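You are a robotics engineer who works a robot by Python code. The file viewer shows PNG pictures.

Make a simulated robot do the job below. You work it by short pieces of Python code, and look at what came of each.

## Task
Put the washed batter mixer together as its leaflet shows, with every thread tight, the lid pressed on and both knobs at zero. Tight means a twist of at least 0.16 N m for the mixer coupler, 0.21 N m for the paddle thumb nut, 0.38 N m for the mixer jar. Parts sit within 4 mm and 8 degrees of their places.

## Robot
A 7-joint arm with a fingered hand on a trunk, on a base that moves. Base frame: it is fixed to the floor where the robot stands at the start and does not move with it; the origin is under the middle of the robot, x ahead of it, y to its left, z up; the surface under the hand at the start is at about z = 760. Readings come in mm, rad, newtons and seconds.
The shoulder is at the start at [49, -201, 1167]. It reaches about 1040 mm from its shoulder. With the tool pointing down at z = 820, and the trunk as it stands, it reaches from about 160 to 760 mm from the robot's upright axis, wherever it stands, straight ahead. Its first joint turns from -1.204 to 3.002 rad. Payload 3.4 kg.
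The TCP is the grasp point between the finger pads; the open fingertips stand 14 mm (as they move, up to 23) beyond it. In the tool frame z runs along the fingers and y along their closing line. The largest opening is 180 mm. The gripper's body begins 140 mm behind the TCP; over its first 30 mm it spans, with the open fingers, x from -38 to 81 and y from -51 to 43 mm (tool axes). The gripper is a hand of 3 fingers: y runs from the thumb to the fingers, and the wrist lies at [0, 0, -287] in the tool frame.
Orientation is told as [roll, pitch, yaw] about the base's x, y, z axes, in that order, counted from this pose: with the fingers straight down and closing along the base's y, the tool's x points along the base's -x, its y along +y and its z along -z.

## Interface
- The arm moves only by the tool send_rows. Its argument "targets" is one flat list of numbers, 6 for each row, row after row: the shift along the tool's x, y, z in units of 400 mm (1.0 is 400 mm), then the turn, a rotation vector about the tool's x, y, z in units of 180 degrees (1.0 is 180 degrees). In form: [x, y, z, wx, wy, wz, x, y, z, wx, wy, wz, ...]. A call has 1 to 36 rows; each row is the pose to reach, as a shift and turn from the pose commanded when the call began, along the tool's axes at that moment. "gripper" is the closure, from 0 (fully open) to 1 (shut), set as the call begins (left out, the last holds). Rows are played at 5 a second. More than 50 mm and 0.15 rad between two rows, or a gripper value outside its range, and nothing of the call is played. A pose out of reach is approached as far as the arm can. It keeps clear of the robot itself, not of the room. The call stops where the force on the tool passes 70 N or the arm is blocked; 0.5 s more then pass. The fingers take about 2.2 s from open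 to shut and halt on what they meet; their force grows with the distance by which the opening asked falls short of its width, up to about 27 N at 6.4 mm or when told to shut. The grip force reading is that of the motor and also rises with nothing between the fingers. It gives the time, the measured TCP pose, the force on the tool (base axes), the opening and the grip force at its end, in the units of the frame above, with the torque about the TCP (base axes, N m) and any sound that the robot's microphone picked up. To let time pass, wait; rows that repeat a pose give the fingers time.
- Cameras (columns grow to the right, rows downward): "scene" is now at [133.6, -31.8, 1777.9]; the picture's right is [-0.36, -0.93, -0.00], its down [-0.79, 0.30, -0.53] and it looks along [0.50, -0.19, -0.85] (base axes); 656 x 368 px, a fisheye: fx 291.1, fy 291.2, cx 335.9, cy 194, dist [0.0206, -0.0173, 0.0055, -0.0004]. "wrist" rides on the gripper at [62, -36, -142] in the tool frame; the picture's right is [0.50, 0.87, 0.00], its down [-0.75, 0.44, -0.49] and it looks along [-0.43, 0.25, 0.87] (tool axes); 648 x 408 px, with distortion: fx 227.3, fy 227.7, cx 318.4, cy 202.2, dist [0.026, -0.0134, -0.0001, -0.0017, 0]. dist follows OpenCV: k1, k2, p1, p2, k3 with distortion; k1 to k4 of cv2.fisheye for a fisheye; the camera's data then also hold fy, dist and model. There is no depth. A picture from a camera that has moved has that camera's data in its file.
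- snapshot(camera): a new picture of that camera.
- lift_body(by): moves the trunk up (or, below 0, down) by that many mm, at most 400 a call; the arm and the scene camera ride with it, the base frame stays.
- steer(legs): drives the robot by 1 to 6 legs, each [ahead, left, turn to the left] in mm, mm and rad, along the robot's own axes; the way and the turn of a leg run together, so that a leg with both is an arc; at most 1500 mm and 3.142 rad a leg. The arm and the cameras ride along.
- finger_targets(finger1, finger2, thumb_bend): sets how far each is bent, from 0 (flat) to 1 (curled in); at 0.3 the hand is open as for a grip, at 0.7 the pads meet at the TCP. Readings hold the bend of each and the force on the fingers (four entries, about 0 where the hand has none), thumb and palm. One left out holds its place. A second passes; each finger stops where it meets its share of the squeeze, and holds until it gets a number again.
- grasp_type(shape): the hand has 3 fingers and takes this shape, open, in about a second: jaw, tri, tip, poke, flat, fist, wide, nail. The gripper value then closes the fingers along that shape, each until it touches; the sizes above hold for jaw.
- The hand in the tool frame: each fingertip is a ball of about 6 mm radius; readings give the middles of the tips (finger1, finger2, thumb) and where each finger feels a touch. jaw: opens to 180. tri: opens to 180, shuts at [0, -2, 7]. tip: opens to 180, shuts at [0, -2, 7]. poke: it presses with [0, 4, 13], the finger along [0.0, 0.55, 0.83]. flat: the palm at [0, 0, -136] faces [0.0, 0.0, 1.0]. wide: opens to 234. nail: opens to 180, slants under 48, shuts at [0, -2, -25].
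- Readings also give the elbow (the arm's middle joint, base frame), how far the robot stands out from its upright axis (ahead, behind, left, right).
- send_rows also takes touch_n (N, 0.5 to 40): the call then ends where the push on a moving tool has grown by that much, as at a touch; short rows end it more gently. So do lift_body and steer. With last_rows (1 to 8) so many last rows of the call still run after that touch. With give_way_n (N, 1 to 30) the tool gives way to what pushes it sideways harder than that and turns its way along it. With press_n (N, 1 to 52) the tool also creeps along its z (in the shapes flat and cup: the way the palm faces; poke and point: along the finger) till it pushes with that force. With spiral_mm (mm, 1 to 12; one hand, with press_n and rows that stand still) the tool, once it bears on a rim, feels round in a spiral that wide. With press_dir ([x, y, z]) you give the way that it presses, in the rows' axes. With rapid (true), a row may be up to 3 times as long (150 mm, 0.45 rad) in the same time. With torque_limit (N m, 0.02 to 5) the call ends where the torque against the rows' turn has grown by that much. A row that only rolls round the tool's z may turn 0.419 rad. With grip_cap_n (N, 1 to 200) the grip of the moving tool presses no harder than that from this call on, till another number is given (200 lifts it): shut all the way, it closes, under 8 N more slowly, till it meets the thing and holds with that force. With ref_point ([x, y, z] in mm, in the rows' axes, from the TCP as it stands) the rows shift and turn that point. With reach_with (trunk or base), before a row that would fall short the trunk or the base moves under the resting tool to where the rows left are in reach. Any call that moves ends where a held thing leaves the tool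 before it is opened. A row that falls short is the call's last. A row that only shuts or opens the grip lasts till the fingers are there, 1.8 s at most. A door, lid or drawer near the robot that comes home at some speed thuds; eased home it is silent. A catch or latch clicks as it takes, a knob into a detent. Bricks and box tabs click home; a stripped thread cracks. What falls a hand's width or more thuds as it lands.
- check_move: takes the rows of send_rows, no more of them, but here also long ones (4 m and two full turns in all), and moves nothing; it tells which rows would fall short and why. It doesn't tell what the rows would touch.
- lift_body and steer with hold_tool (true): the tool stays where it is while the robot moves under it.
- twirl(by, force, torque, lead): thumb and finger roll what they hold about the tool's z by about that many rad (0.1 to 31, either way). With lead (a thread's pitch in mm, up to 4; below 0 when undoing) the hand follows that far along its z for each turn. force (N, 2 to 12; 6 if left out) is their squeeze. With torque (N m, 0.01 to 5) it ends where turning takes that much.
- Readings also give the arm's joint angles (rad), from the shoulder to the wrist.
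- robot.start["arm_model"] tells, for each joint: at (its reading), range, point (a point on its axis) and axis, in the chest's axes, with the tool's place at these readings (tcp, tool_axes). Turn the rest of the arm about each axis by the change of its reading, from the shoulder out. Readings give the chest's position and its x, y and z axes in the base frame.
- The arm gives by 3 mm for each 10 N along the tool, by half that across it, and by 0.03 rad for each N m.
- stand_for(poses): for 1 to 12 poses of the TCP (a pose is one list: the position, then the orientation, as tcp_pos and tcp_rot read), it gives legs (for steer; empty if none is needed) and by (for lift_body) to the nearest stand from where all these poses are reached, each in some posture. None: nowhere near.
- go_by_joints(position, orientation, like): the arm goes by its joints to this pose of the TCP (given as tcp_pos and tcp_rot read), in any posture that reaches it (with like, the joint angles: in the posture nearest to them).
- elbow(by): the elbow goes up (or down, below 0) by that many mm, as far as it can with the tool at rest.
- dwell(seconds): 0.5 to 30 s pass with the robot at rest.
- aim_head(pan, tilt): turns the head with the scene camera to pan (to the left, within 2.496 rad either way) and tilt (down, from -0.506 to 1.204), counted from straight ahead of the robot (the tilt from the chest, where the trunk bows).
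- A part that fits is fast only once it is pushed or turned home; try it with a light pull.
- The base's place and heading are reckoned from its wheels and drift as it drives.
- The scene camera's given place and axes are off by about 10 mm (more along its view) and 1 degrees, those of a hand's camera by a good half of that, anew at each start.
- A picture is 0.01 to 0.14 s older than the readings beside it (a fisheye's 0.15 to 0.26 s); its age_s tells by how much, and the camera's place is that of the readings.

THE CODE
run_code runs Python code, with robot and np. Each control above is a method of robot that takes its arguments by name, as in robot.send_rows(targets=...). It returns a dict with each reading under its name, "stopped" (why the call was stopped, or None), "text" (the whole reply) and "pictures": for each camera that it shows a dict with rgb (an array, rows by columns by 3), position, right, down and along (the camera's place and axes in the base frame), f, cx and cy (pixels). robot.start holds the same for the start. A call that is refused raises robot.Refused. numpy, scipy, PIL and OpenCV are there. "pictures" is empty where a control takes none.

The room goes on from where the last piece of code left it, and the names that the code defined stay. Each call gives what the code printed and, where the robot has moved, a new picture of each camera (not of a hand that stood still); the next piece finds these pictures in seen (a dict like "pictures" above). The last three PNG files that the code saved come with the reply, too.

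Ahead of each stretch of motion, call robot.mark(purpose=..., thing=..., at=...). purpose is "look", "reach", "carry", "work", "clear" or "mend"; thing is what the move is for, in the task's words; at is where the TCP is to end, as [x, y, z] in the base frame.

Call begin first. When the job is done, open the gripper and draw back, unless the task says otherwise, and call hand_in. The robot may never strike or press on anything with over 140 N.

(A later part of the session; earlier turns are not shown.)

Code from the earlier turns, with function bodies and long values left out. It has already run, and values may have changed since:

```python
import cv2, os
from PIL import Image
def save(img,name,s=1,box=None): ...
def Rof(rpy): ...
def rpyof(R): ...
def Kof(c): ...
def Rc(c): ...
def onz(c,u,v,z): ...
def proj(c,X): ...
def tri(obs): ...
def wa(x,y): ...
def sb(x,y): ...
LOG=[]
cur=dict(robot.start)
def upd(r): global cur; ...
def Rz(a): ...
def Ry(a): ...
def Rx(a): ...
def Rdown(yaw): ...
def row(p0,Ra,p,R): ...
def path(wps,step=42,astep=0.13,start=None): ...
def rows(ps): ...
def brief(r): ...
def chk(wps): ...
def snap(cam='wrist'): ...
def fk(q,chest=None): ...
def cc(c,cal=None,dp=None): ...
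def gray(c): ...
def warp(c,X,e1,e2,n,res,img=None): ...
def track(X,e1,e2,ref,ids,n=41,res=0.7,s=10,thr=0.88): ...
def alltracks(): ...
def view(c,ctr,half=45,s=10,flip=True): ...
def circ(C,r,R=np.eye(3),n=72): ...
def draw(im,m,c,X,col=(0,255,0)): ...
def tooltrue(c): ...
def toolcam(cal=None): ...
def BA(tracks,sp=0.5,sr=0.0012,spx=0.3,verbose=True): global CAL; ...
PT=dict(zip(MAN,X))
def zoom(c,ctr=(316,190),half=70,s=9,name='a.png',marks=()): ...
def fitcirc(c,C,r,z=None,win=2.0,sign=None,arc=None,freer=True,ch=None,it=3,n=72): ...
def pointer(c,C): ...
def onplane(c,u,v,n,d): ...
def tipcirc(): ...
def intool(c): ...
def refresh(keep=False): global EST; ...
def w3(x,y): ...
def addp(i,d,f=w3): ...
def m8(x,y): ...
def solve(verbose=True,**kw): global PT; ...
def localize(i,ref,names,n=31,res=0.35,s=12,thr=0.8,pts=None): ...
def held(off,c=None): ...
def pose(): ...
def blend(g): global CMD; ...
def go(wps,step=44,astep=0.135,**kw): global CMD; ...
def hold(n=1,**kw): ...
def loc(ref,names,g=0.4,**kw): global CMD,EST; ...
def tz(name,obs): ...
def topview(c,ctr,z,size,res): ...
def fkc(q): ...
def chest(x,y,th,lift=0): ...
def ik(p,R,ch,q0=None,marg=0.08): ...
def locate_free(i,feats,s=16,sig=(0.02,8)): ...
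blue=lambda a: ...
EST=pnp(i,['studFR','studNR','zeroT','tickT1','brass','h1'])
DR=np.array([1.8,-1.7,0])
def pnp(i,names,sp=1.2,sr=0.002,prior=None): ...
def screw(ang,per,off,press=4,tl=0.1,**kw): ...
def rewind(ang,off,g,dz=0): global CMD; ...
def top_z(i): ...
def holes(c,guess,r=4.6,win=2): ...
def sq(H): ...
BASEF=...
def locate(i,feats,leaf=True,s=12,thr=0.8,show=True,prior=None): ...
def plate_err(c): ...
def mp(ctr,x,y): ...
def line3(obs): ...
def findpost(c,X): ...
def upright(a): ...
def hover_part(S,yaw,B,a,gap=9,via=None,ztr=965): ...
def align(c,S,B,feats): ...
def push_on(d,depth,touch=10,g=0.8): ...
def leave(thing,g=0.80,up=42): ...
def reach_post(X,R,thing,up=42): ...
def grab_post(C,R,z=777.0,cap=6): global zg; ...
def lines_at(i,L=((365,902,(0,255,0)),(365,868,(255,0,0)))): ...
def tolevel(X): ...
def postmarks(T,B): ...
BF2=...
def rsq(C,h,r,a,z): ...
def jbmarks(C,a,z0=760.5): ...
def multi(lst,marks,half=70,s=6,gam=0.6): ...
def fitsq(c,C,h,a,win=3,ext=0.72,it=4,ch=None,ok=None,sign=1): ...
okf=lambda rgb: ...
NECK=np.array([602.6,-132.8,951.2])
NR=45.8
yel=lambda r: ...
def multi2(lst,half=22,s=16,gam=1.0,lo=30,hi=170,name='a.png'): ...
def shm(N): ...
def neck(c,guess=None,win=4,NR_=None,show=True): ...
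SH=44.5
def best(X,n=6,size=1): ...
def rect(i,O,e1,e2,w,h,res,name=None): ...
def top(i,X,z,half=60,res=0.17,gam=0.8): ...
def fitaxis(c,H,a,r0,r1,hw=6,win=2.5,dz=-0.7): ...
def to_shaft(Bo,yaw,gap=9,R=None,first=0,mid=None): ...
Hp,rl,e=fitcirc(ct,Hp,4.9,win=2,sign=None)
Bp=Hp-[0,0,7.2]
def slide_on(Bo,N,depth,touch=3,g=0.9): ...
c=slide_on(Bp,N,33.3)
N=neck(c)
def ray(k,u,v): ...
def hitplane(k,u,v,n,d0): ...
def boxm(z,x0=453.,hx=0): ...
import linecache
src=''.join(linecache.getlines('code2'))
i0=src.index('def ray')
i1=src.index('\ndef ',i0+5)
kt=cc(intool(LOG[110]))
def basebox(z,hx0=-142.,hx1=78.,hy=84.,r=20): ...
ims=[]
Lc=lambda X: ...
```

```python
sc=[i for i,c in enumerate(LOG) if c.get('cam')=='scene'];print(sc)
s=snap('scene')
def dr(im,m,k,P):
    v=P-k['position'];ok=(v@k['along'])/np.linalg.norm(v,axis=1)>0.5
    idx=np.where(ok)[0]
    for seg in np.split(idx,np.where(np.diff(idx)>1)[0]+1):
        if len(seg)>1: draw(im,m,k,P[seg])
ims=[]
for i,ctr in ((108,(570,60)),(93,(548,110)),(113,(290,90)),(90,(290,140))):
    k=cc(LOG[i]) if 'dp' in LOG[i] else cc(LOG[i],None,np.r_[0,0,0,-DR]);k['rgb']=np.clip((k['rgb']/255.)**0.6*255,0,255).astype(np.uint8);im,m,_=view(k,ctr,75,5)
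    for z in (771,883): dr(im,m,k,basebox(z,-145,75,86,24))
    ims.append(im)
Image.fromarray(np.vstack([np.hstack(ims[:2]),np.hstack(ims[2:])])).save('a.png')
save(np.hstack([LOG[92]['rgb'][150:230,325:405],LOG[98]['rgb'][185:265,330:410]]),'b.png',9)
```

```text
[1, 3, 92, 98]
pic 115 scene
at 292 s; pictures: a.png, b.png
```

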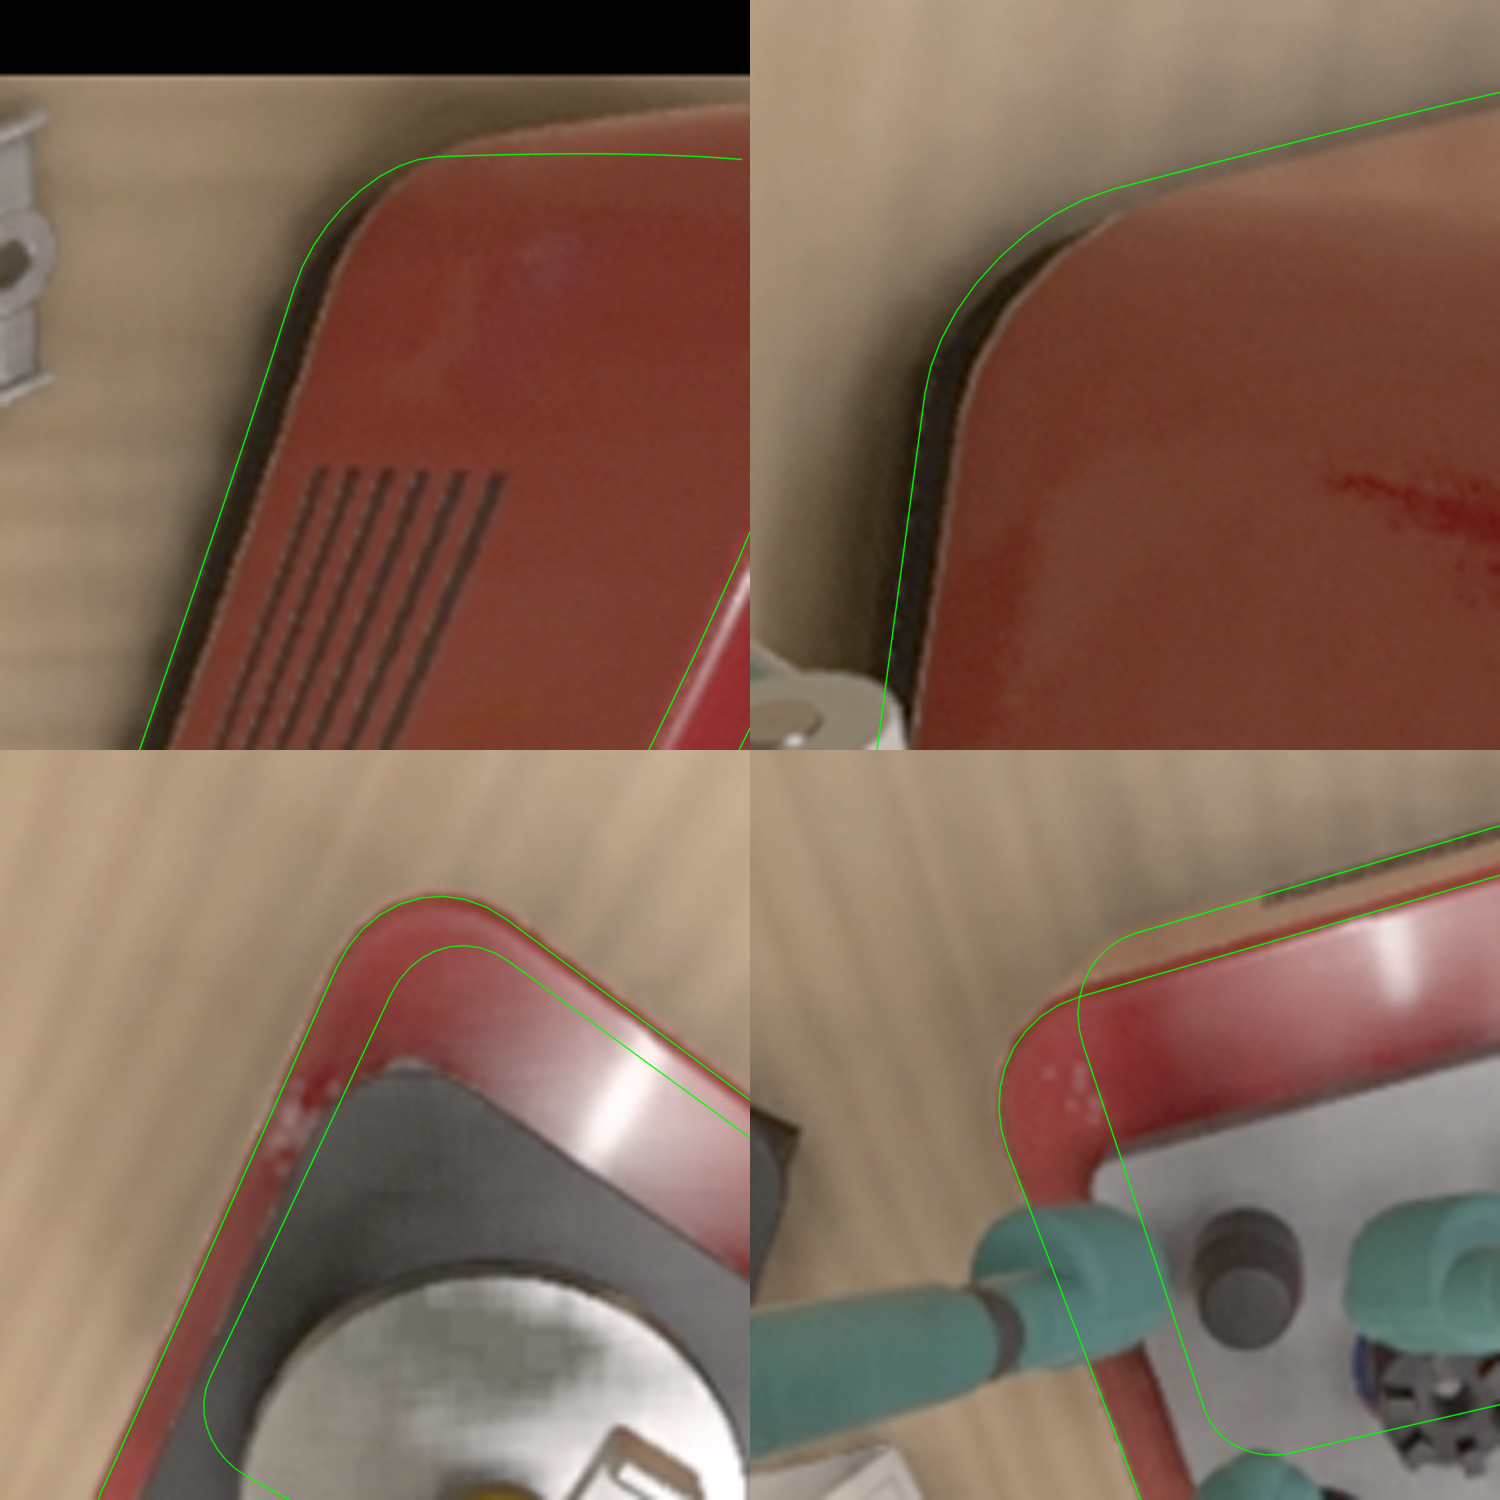

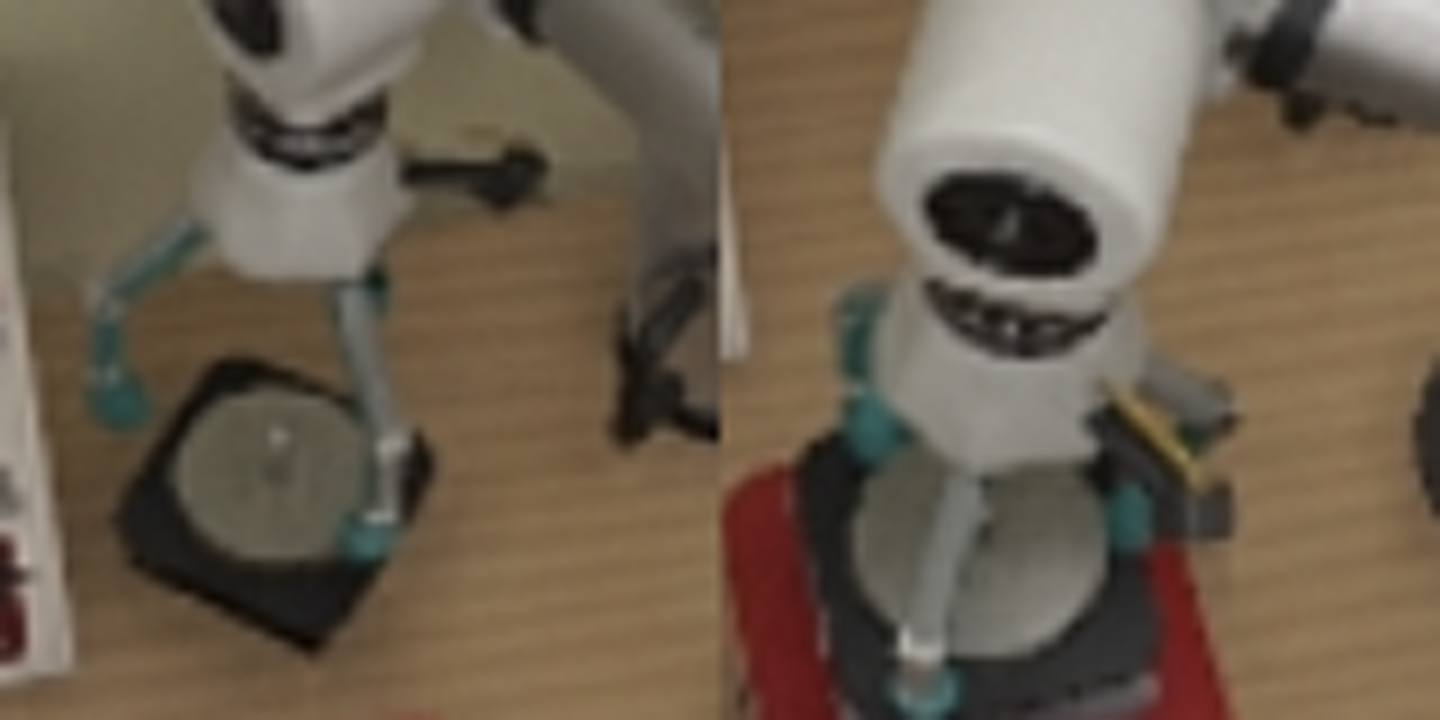

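```python
leave('long paddle',0.78,50)
p,R=pose()
c=go([(p+[0,0,52],R,26)])
N=neck(c);aa=fitaxis(c,N+[0,0,19.5],np.radians(97.3),14,34)
zoom(c,half=80,s=6,marks=[circ(N,NR),circ(N+[0,0,19.5],11)],name='b.png')
Sx=PT['padS']+DR;yS=np.radians(187.3)
robot.mark(purpose='reach',thing='short paddle',at=[Sx[0],Sx[1],751])
c=go([(np.array([615,-60,995]),Rdown(2.3)),(np.array([638,35,940]),Rdown(3.0)),(np.r_[Sx[0]-2,Sx[1]+14,860],Rdown(yS)),(np.r_[Sx[0],Sx[1]+4,800],Rdown(yS),30),(np.r_[Sx[0],Sx[1]+1,772],Rdown(yS),14)],gripper=0.985)
tipcirc();print(cur['elbow'])
Hs,rs,e=fitcirc(c,Sx,5,win=3,sign=1);print(Hs,rs,e,tolevel(Hs))
zoom(c,half=80,s=6,marks=[circ(Hs,11)])
```

```text
stopped: None | t=293.6 tcp_pos=[599.1, -134.8, 945.2] tcp_rot=[0.003, 0.007, 1.726] force=[-0.5, 0.3, 0.2] wrist_torque=[0.0, -0.01, 0.0] finger_gap=39.8 finger_force=0.0 finger forces=[0.0, 0.1, 0.0, 0.0, 0.1, 0.1] joint angles=[1.403, 1.096, -1.354, 2.04, -1.642, 1.653, 1.054]
   > mean force: [0.04, 0.07, 0.6]
   > joints allow a turn about the tool's z of: [1.92, -4.014]
pic 116 tool [ 599.08 -134.71  944.62] [0.002, 0.0074, 1.725]
stopped: None | t=294.4 tcp_pos=[601.6, -134.0, 998.1] tcp_rot=[0.001, 0.006, 1.726] force=[0.0, 0.5, 0.0] wrist_torque=[0.0, 0.01, 0.04] finger_gap=40.2 finger_force=0.2 finger forces=[0.0, 0.0, 0.0, 0.0, 0.1, 0.1] joint angles=[1.478, 1.084, -1.297, 2.032, -1.559, 1.749, 1.063]
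   > joints allow a turn about the tool's z of: [1.92, -4.014]
pic 117 tool [ 601.   -133.21  998.25] [0.0019, 0.0051, 1.7276]
   err [0.58 0.62 1.97]
neck [ 603.64 -133.35  951.29] n 120 res 0.07576002718885899
axis 96.67378290538986 [ 1.07 -1.22] 0.0889218939207862
stopped: None | t=298.8 tcp_pos=[642.6, 25.1, 771.7] tcp_rot=[0.001, -0.006, -3.013] force=[-0.1, -0.2, -0.7] wrist_torque=[0.02, 0.0, -0.05] finger_gap=0.0 finger_force=5.7 finger forces=[0.1, 0.1, 0.1, 0.0, 0.0, 0.1] joint angles=[1.227, 0.621, -1.515, 1.599, -1.885, 1.419, -0.426]
   > joints allow a turn about the tool's z of: [3.84, -2.618]
pic 118 tool [643.51  24.55 773.1 ] [-0.0007, -0.0068, -3.0134]
   err [-0.15 -1.01  1.1 ]
tips [[5.0, 3.0, -25.1], [-4.3, 4.6, -23.8], [-0.1, -4.3, -24.4]] centre [-0.11  1.14] r 5.437185549956279
[568.3, -316.9, 1126.0]
[642.47  25.36 768.32] 4.173384926688221 0.4376029364559005 [ 0.9  -0.94 -4.79]
at 299 s; pictures: scene, wrist, b.png, a.png
```

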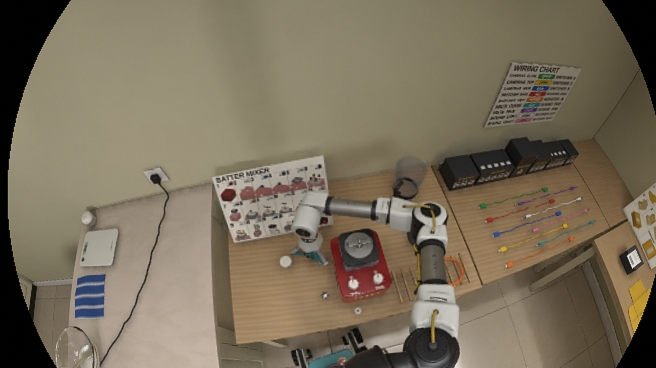

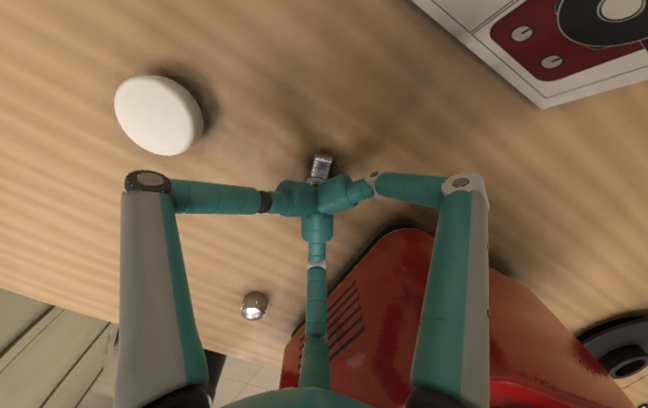

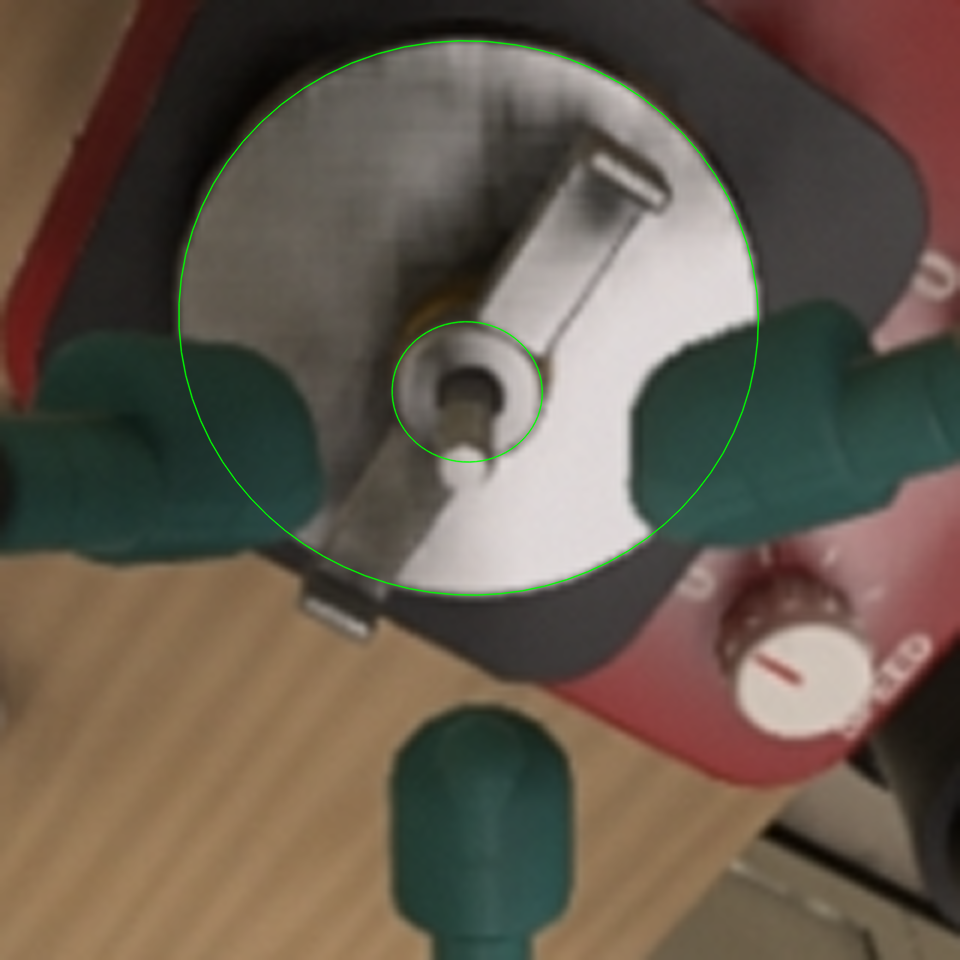

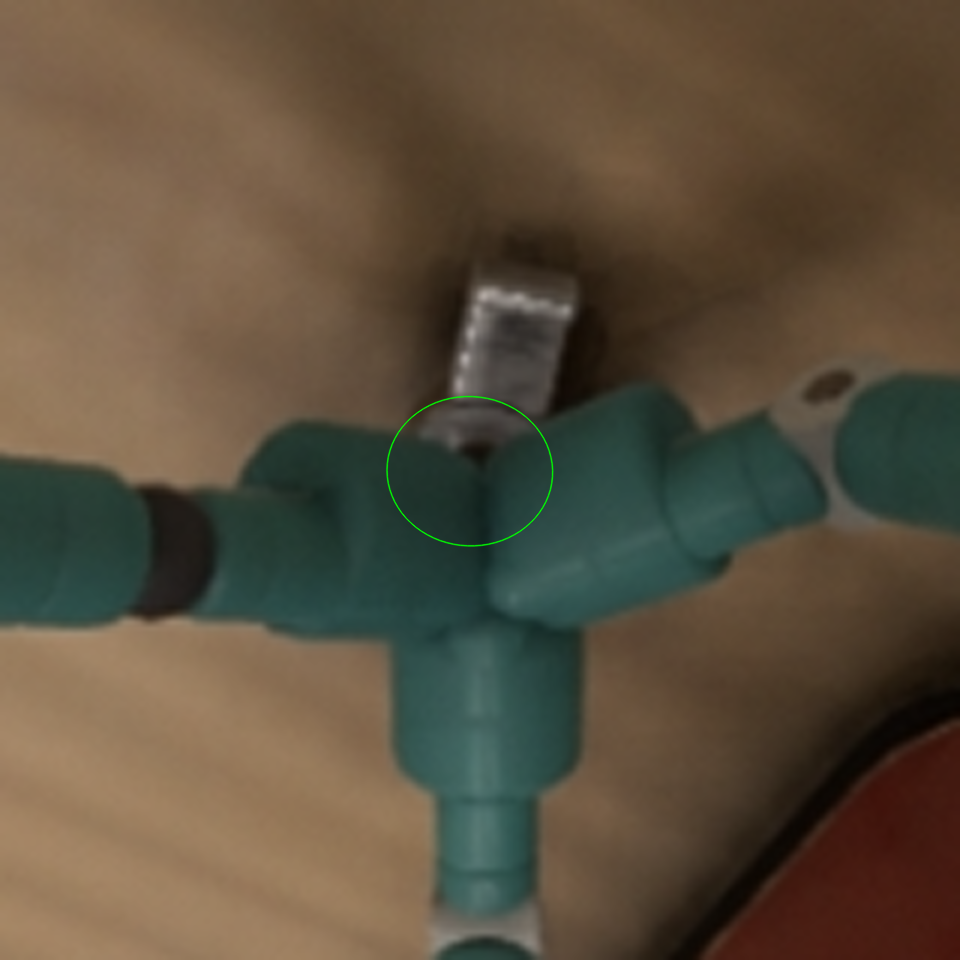

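```python
p,R=pose()
c=go([(p+[-0.3,0,-12],R,12),(p+[-0.3,0,-26],R,2.5)],touch_n=2)
print(cur['elbow'])
if cur['stopped'] and 748<EST[0][2]<755:
    p,R=pose();T=p+56*np.array([np.cos(np.radians(42)),np.sin(np.radians(42)),0])
    robot.mark(purpose='work',thing='short paddle',at=list(T))
    c=go([(T,R,9)],press_n=2.5)
zoom(c,half=80,s=6)
```

```text
stopped: stopped in row 8: the force on the tool changed by as much as was asked; the commanded pose now lies on the row's line, as far along as the tool got | t=300.9 tcp_pos=[643.4, 24.6, 752.0] tcp_rot=[0.001, -0.006, -3.013] force=[0.7, -0.1, 0.6] wrist_torque=[-0.06, 0.01, 0.04] finger_gap=0.0 finger_force=6.5 finger forces=[0.0, 0.1, 0.0, 0.1, 0.0, 0.1] joint angles=[1.201, 0.609, -1.525, 1.567, -1.904, 1.389, -0.44]
   > joints allow a turn about the tool's z of: [4.014, -2.618]
   > stopped in row 8: the force on the tool changed by as much as was asked; the commanded pose now lies on the row's line, as far along as the tool got
pic 119 tool [643.4   25.53 751.06] [0.0, -0.0057, -3.0128]
   err [0.09 0.32 4.67]
[566.4, -314.3, 1113.5]
stopped: None | t=302.9 tcp_pos=[683.6, 62.8, 751.0] tcp_rot=[0.001, -0.006, -3.013] force=[-0.5, -0.8, 2.3] wrist_torque=[0.03, 0.03, 0.01] finger_gap=0.0 finger_force=4.4 finger forces=[0.1, 0.0, 0.0, 0.1, 0.1, 0.1] joint angles=[1.22, 0.489, -1.506, 1.361, -1.881, 1.389, -0.531]
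   > joints allow a turn about the tool's z of: [3.665, -2.443]
pic 120 tool [683.52  63.62 751.18] [-0.0001, -0.0046, -3.0138]
   err [-1.5   0.62  0.12]
at 303 s; pictures: scene, wrist, a.png
```

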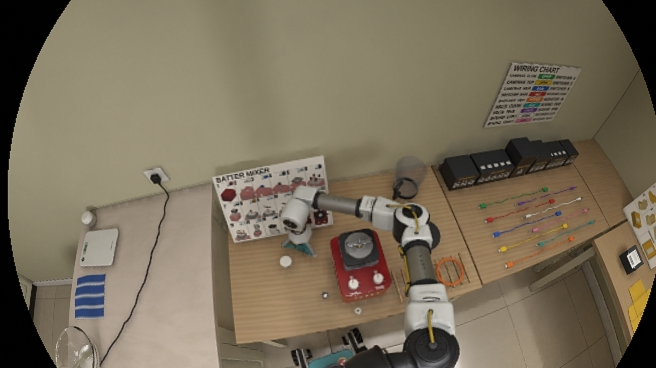

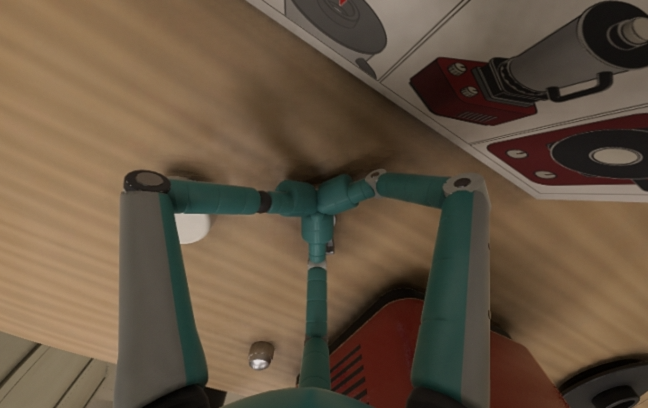

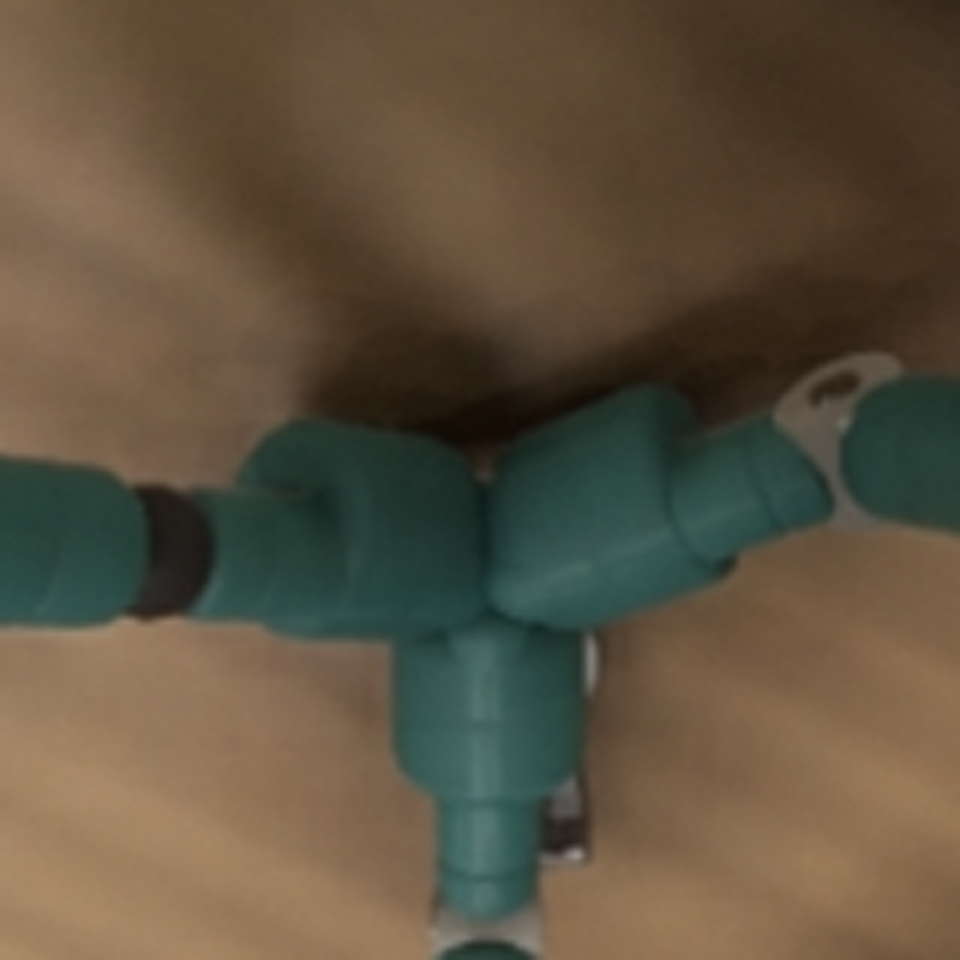

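```python
p,R=pose()
robot.mark(purpose='reach',thing='short paddle',at=[674,52,743])
go([(p+[-2,-2,20],R,10)])
c=go([(p+[-7,-7,22],Rdown(np.radians(200)),4)],gripper=0.742)
Hs,rs,e=fitcirc(c,[673,53,768],5,win=5,sign=1);print(Hs,rs,e,tolevel(Hs))
Image.fromarray(top(len(LOG)-1,[673,53],768)).save('b.png')
zoom(c,half=80,s=6,marks=[circ(Hs,11)])
```

```text
stopped: None | t=304.0 tcp_pos=[682.5, 61.7, 769.9] tcp_rot=[-0.001, -0.006, -3.011] force=[-0.4, 0.1, 0.0] wrist_torque=[0.01, -0.01, -0.03] finger_gap=0.0 finger_force=5.9 finger forces=[0.1, 0.0, 0.0, 0.1, 0.1, 0.0] joint angles=[1.243, 0.504, -1.497, 1.4, -1.868, 1.419, -0.515]
   > joints allow a turn about the tool's z of: [3.665, -2.443]
pic 121 tool [682.07  62.54 770.96] [-0.0023, -0.0039, -3.0139]
   err [ 0.55  0.93 -0.22]
stopped: None | t=305.1 tcp_pos=[677.2, 56.9, 771.9] tcp_rot=[-0.002, 0.005, -2.792] force=[-0.2, -0.5, 0.6] wrist_torque=[0.03, -0.02, -0.02] finger_gap=46.0 finger_force=0.0 finger forces=[0.0, 0.0, 0.0, 0.0, 0.1, 0.1] joint angles=[1.253, 0.525, -1.517, 1.438, -1.864, 1.408, -0.714]
   > joints allow a turn about the tool's z of: [3.84, -2.269]
pic 122 tool [678.18  57.24 772.66] [-0.0015, 0.003, -2.7912]
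   err [ 1.66  0.62 -0.52]
[675.63  50.31 768.  ] 4.863655654271794 0.008551835174708346 [ 4.79  5.64 -4.64]
at 305 s; pictures: scene, wrist, b.png, a.png
```

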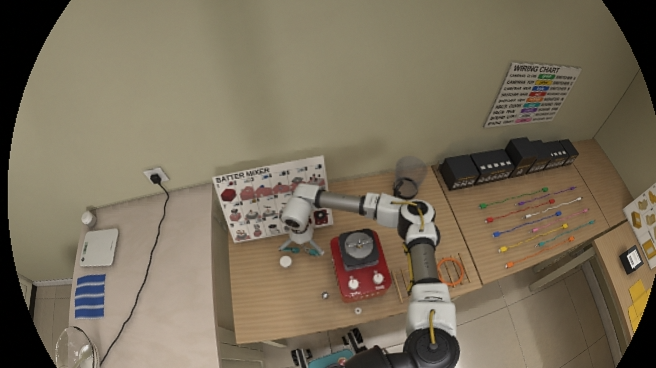

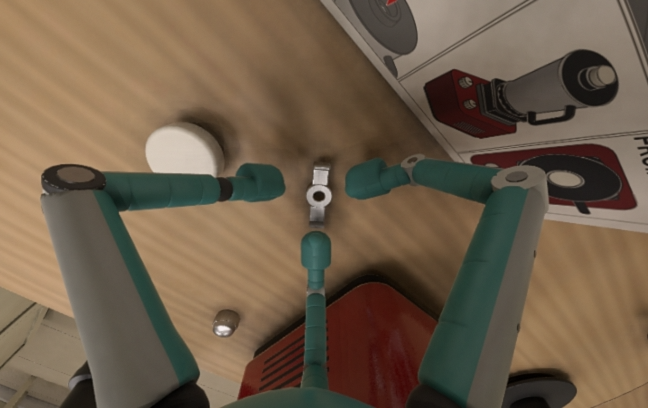

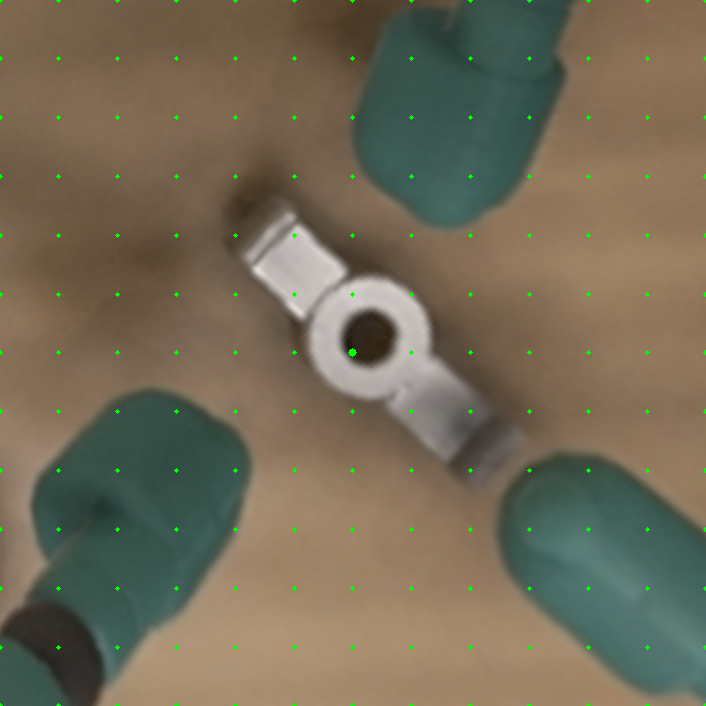

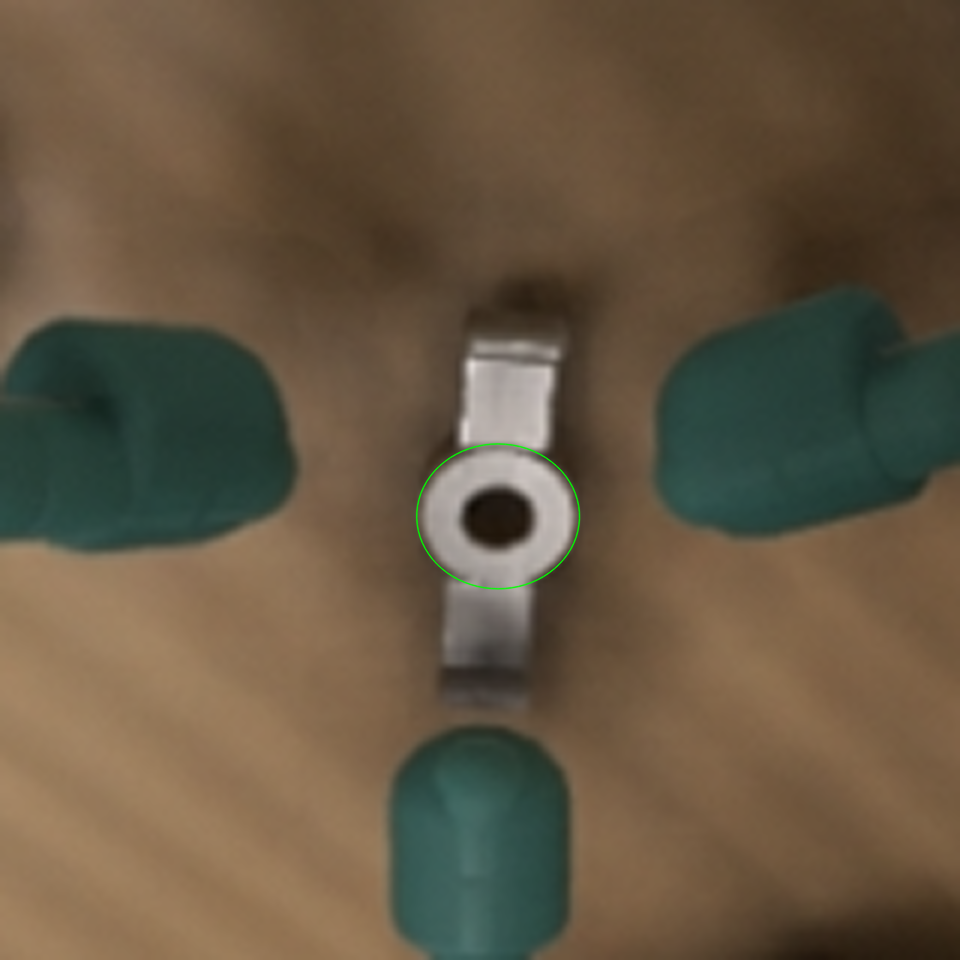

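```python
aS=fitaxis(c,Hs,np.radians(46),12.5,20)
T=Hs-Rz(aS)@np.array([0,-4.0,0]);p,R=pose()
w=[(np.r_[p[:2],816],Rdown(np.radians(190)),22),(np.r_[T[0],T[1]+6,820],Rdown(np.radians(118))),(np.r_[T[0],T[1]+4,816],Rdown(aS+0.05)),(np.r_[T[:2],768],Rdown(aS),16)]
ps=path(w,44,0.135);print(len(ps))
c=go(w,astep=0.14)
Hs,rs,e=fitcirc(c,Hs,5,win=4,sign=1);print(Hs,rs,e,tolevel(Hs));aS=fitaxis(c,Hs,aS,12.5,20);print(cur['elbow'])
save(c['rgb'],'b.png',2)
```

```text
axis 45.48635737868269 [-0.23 -0.48] 0.18755665719145836
26
stopped: None | t=310.4 tcp_pos=[672.9, 51.6, 766.6] tcp_rot=[0.002, -0.001, 0.797] force=[-0.1, 0.4, 1.3] wrist_torque=[-0.01, 0.02, -0.03] finger_gap=46.0 finger_force=0.1 finger forces=[0.0, 0.0, 0.1, 0.1, 0.0, 0.0] joint angles=[1.089, 0.522, -1.281, 1.459, -2.014, 1.536, 1.934]
   > joints allow a turn about the tool's z of: [1.571, -4.887]
pic 123 tool [673.46  52.56 765.89] [0.0013, 0.0009, 0.7947]
   err [ 0.68 -0.56 -2.11]
[675.63  51.64 768.  ] 4.809350781865949 0.15662912545944366 [ 0.86 -2.19  2.12]
axis 44.98315297500025 [-0.05  0.86] 0.09340820669022135
[560.1, -285.9, 1081.6]
at 310 s; pictures: scene, wrist, b.png
```

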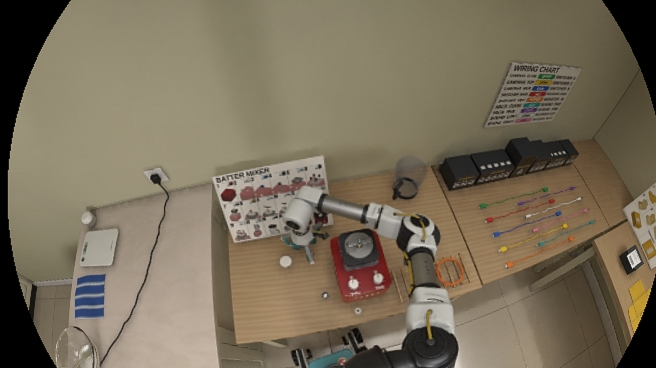

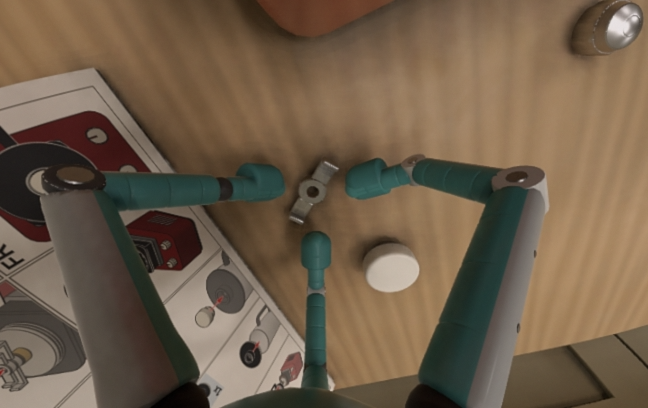

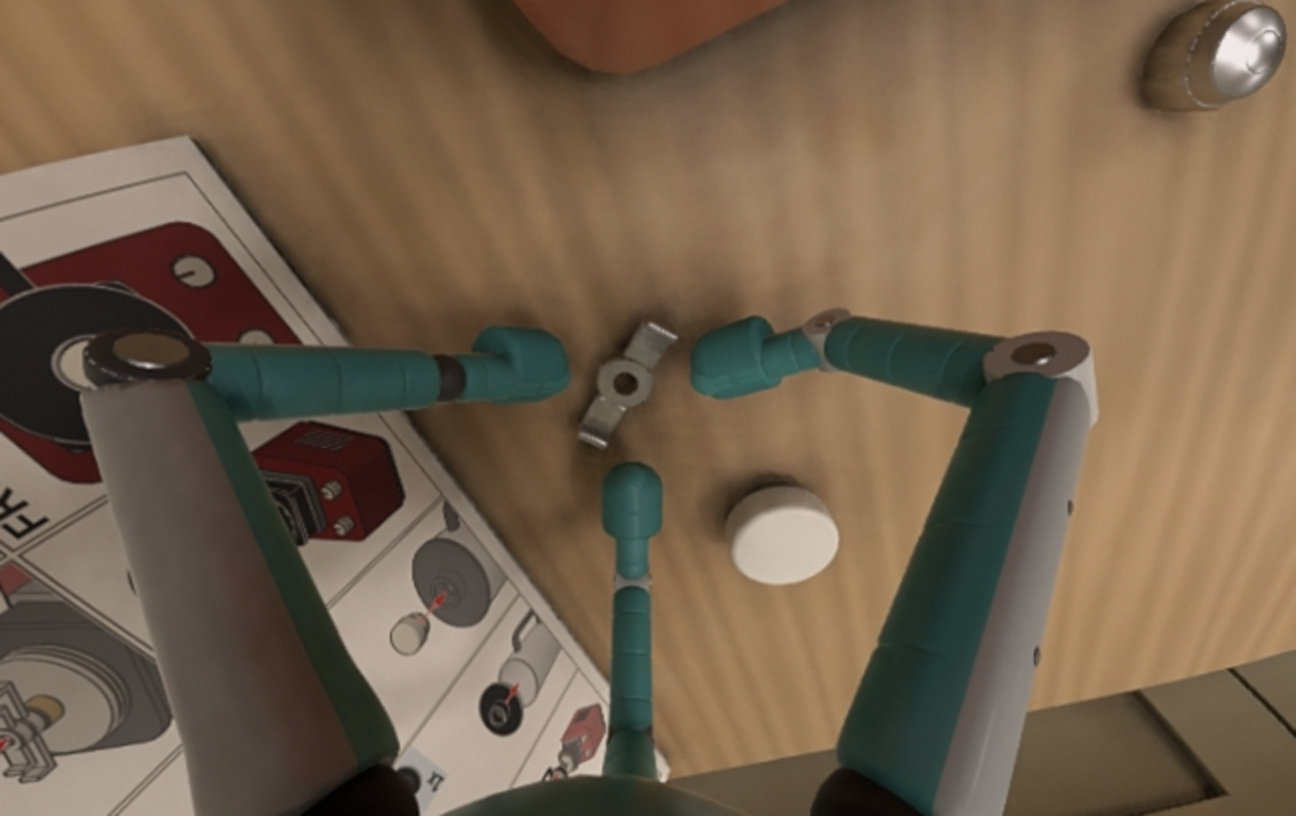

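```python
r=upd(robot.elbow(by=60));brief(r);print(cur['elbow']);c=refresh();blend(1)
Hs,rs,e=fitcirc(c,Hs,5,win=4,sign=1);print(Hs,rs,e,tolevel(Hs))
```

```text
stopped: None | t=311.4 tcp_pos=[673.0, 51.9, 766.3] tcp_rot=[0.0, -0.001, 0.797] force=[-0.4, 0.2, 0.2] wrist_torque=[0.01, -0.02, -0.03] finger_gap=46.0 finger_force=0.0 finger forces=[0.0, 0.1, 0.1, 0.0, 0.0, 0.0] joint angles=[1.292, 0.532, -1.593, 1.447, -1.826, 1.361, 1.998]
[580.8, -280.4, 1136.8]
pic 124 tool [673.06  51.52 766.67] [-0.0015, 0.0012, 0.7985]
[675.39  50.81 768.  ] 4.854700151713761 0.028366511974716947 [ 1.12 -2.17  1.33]
at 311 s; pictures: scene, wrist
```

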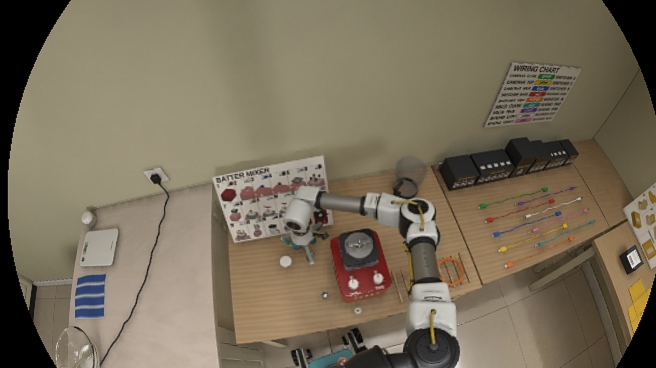

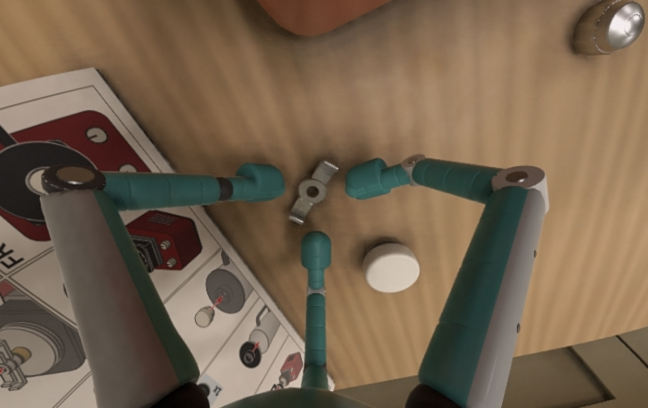

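```python
p,R=pose();T=Hs-Rz(aS)@np.array([0,-4.2,0]);d=T-EST[0];R2=Rz(aS-rpyof(EST[1])[2])@R
c=go([(p+[d[0],d[1],-13],R2,7),(p+[d[0],d[1],-28],R2,2.5)],touch_n=2.5)
Hs,rs,e=fitcirc(c,Hs,4.8,win=3,sign=1);print(Hs,rs,e,tolevel(Hs));tipcirc();print(cur['elbow'])
zoom(c,ctr=(316,205),half=100,s=5,marks=[circ(Hs,11)])
```

```text
stopped: stopped in row 8: the force on the tool changed by as much as was asked; the commanded pose now lies on the row's line, as far along as the tool got | t=313.9 tcp_pos=[673.3, 53.4, 742.0] tcp_rot=[0.002, -0.003, 0.78] force=[-0.2, 0.1, 0.3] wrist_torque=[-0.04, -0.05, 0.01] finger_gap=45.9 finger_force=0.1 finger forces=[0.1, 0.0, 0.0, 0.0, 1.0, 0.0] joint angles=[1.258, 0.517, -1.6, 1.412, -1.85, 1.326, 2.002]
   > touch: [-, -, [1.2, -28.9, -18.5]]
   > joints allow a turn about the tool's z of: [1.047, -4.887]
   > stopped in row 8: the force on the tool changed by as much as was asked; the commanded pose now lies on the row's line, as far along as the tool got
pic 125 tool [673.19  53.68 742.46] [-0.0023, -0.0006, 0.78]
   err [ 0.77 -0.09  3.78]
[675.35  50.76 768.  ] 4.920106816807885 0.14064606082943892 [-0.5  -3.65 25.54]
tips [[25.0, 15.0, -25.2], [-26.8, 15.1, -25.7], [-0.7, -28.9, -24.7]] centre [-0.93  0.71] r 29.60683599145996
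[578.9, -278.5, 1128.7]
at 314 s; pictures: scene, wrist, a.png
```

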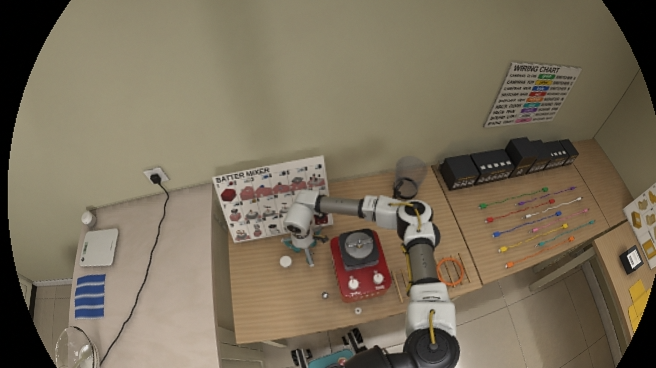

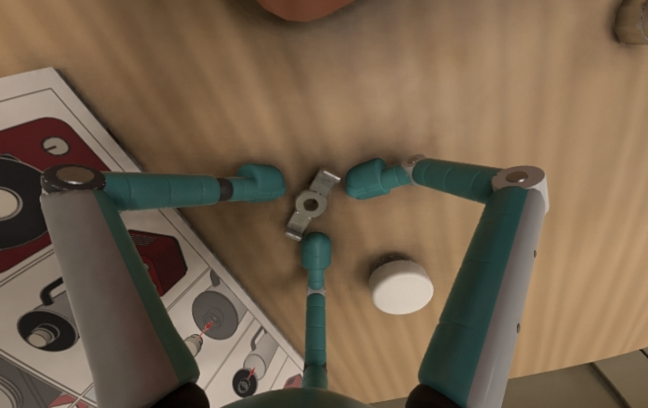

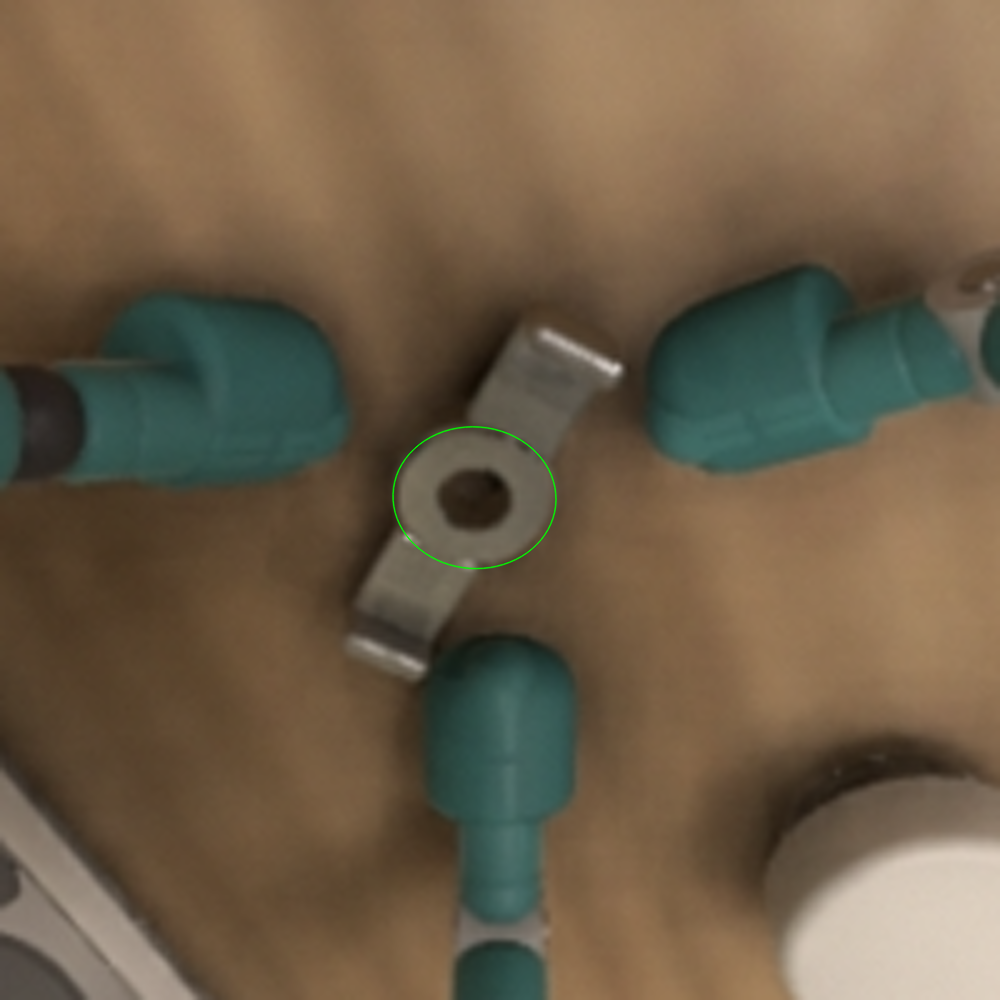

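```python
c=hold(3,gripper=1,grip_cap_n=6,press_n=3);i0=len(LOG)-1
tipcirc()
if 17<cur['finger_gap']<28:
    robot.mark(purpose='carry',thing='short paddle',at=list(NECK+DR+[0,0,0]))
    p,R=pose();c=go([(p+[0,0,32],R,8)])
ct=intool(c);tipcirc()
Hp,rl,e=fitcirc(ct,[0,-2.5,26.7],4.9,win=3,sign=1);print(Hp,rl,e)
multi2([(intool(LOG[i0]),Hp,[circ(Hp,11)]),(ct,Hp,[circ(Hp,11)])],half=60,s=6,lo=0,hi=200)
```

```text
stopped: None | t=316.4 tcp_pos=[672.2, 54.7, 741.0] tcp_rot=[0.002, -0.003, 0.78] force=[0.3, -1.3, 3.3] wrist_torque=[0.01, -0.07, -0.05] finger_gap=21.7 finger_force=6.1 finger forces=[3.9, 3.5, 0.1, 0.0, 8.4, 0.0] joint angles=[1.257, 0.517, -1.6, 1.41, -1.85, 1.325, 2.004]
   > mean force: [-0.23, -1.22, 2.69]
   > touch: [[9.2, 2.7, -26.5], [-10.4, 4.6, -25.1], [0.0, -14.7, -24.8]]
   > joints allow a turn about the tool's z of: [1.047, -4.887]
pic 126 tool [672.05  54.12 742.55] [0.0003, -0.0022, 0.7807]
tips [[11.1, 7.6, -25.8], [-11.9, 7.4, -25.1], [-0.2, -17.6, -25.0]] centre [-0.31 -2.42] r 15.184977833259119
stopped: None | t=317.8 tcp_pos=[672.0, 54.7, 770.7] tcp_rot=[0.002, -0.003, 0.78] force=[-0.6, 0.2, -0.5] wrist_torque=[0.01, 0.01, -0.02] finger_gap=20.8 finger_force=4.4 finger forces=[2.8, 2.5, 0.0, 0.0, 5.1, 0.0] joint angles=[1.293, 0.532, -1.581, 1.456, -1.827, 1.372, 2.019]
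   > touch: [[10.2, 2.9, -24.0], [-12.1, 3.0, -24.4], [-1.3, -14.9, -25.4]]
   > joints allow a turn about the tool's z of: [1.047, -4.887]
pic 127 tool [672.36  53.59 773.3 ] [0.0006, -0.0029, 0.7796]
   err [ 0.32 -0.53 -1.25]
tips [[11.4, 5.9, -24.7], [-13.0, 6.7, -24.6], [0.0, -18.3, -25.1]] centre [-1.1  -2.99] r 15.345354552061663
[ 0.88 -3.82 26.7 ] 4.764599868782386 0.16327865679958237
at 318 s; pictures: scene, wrist, a.png
```

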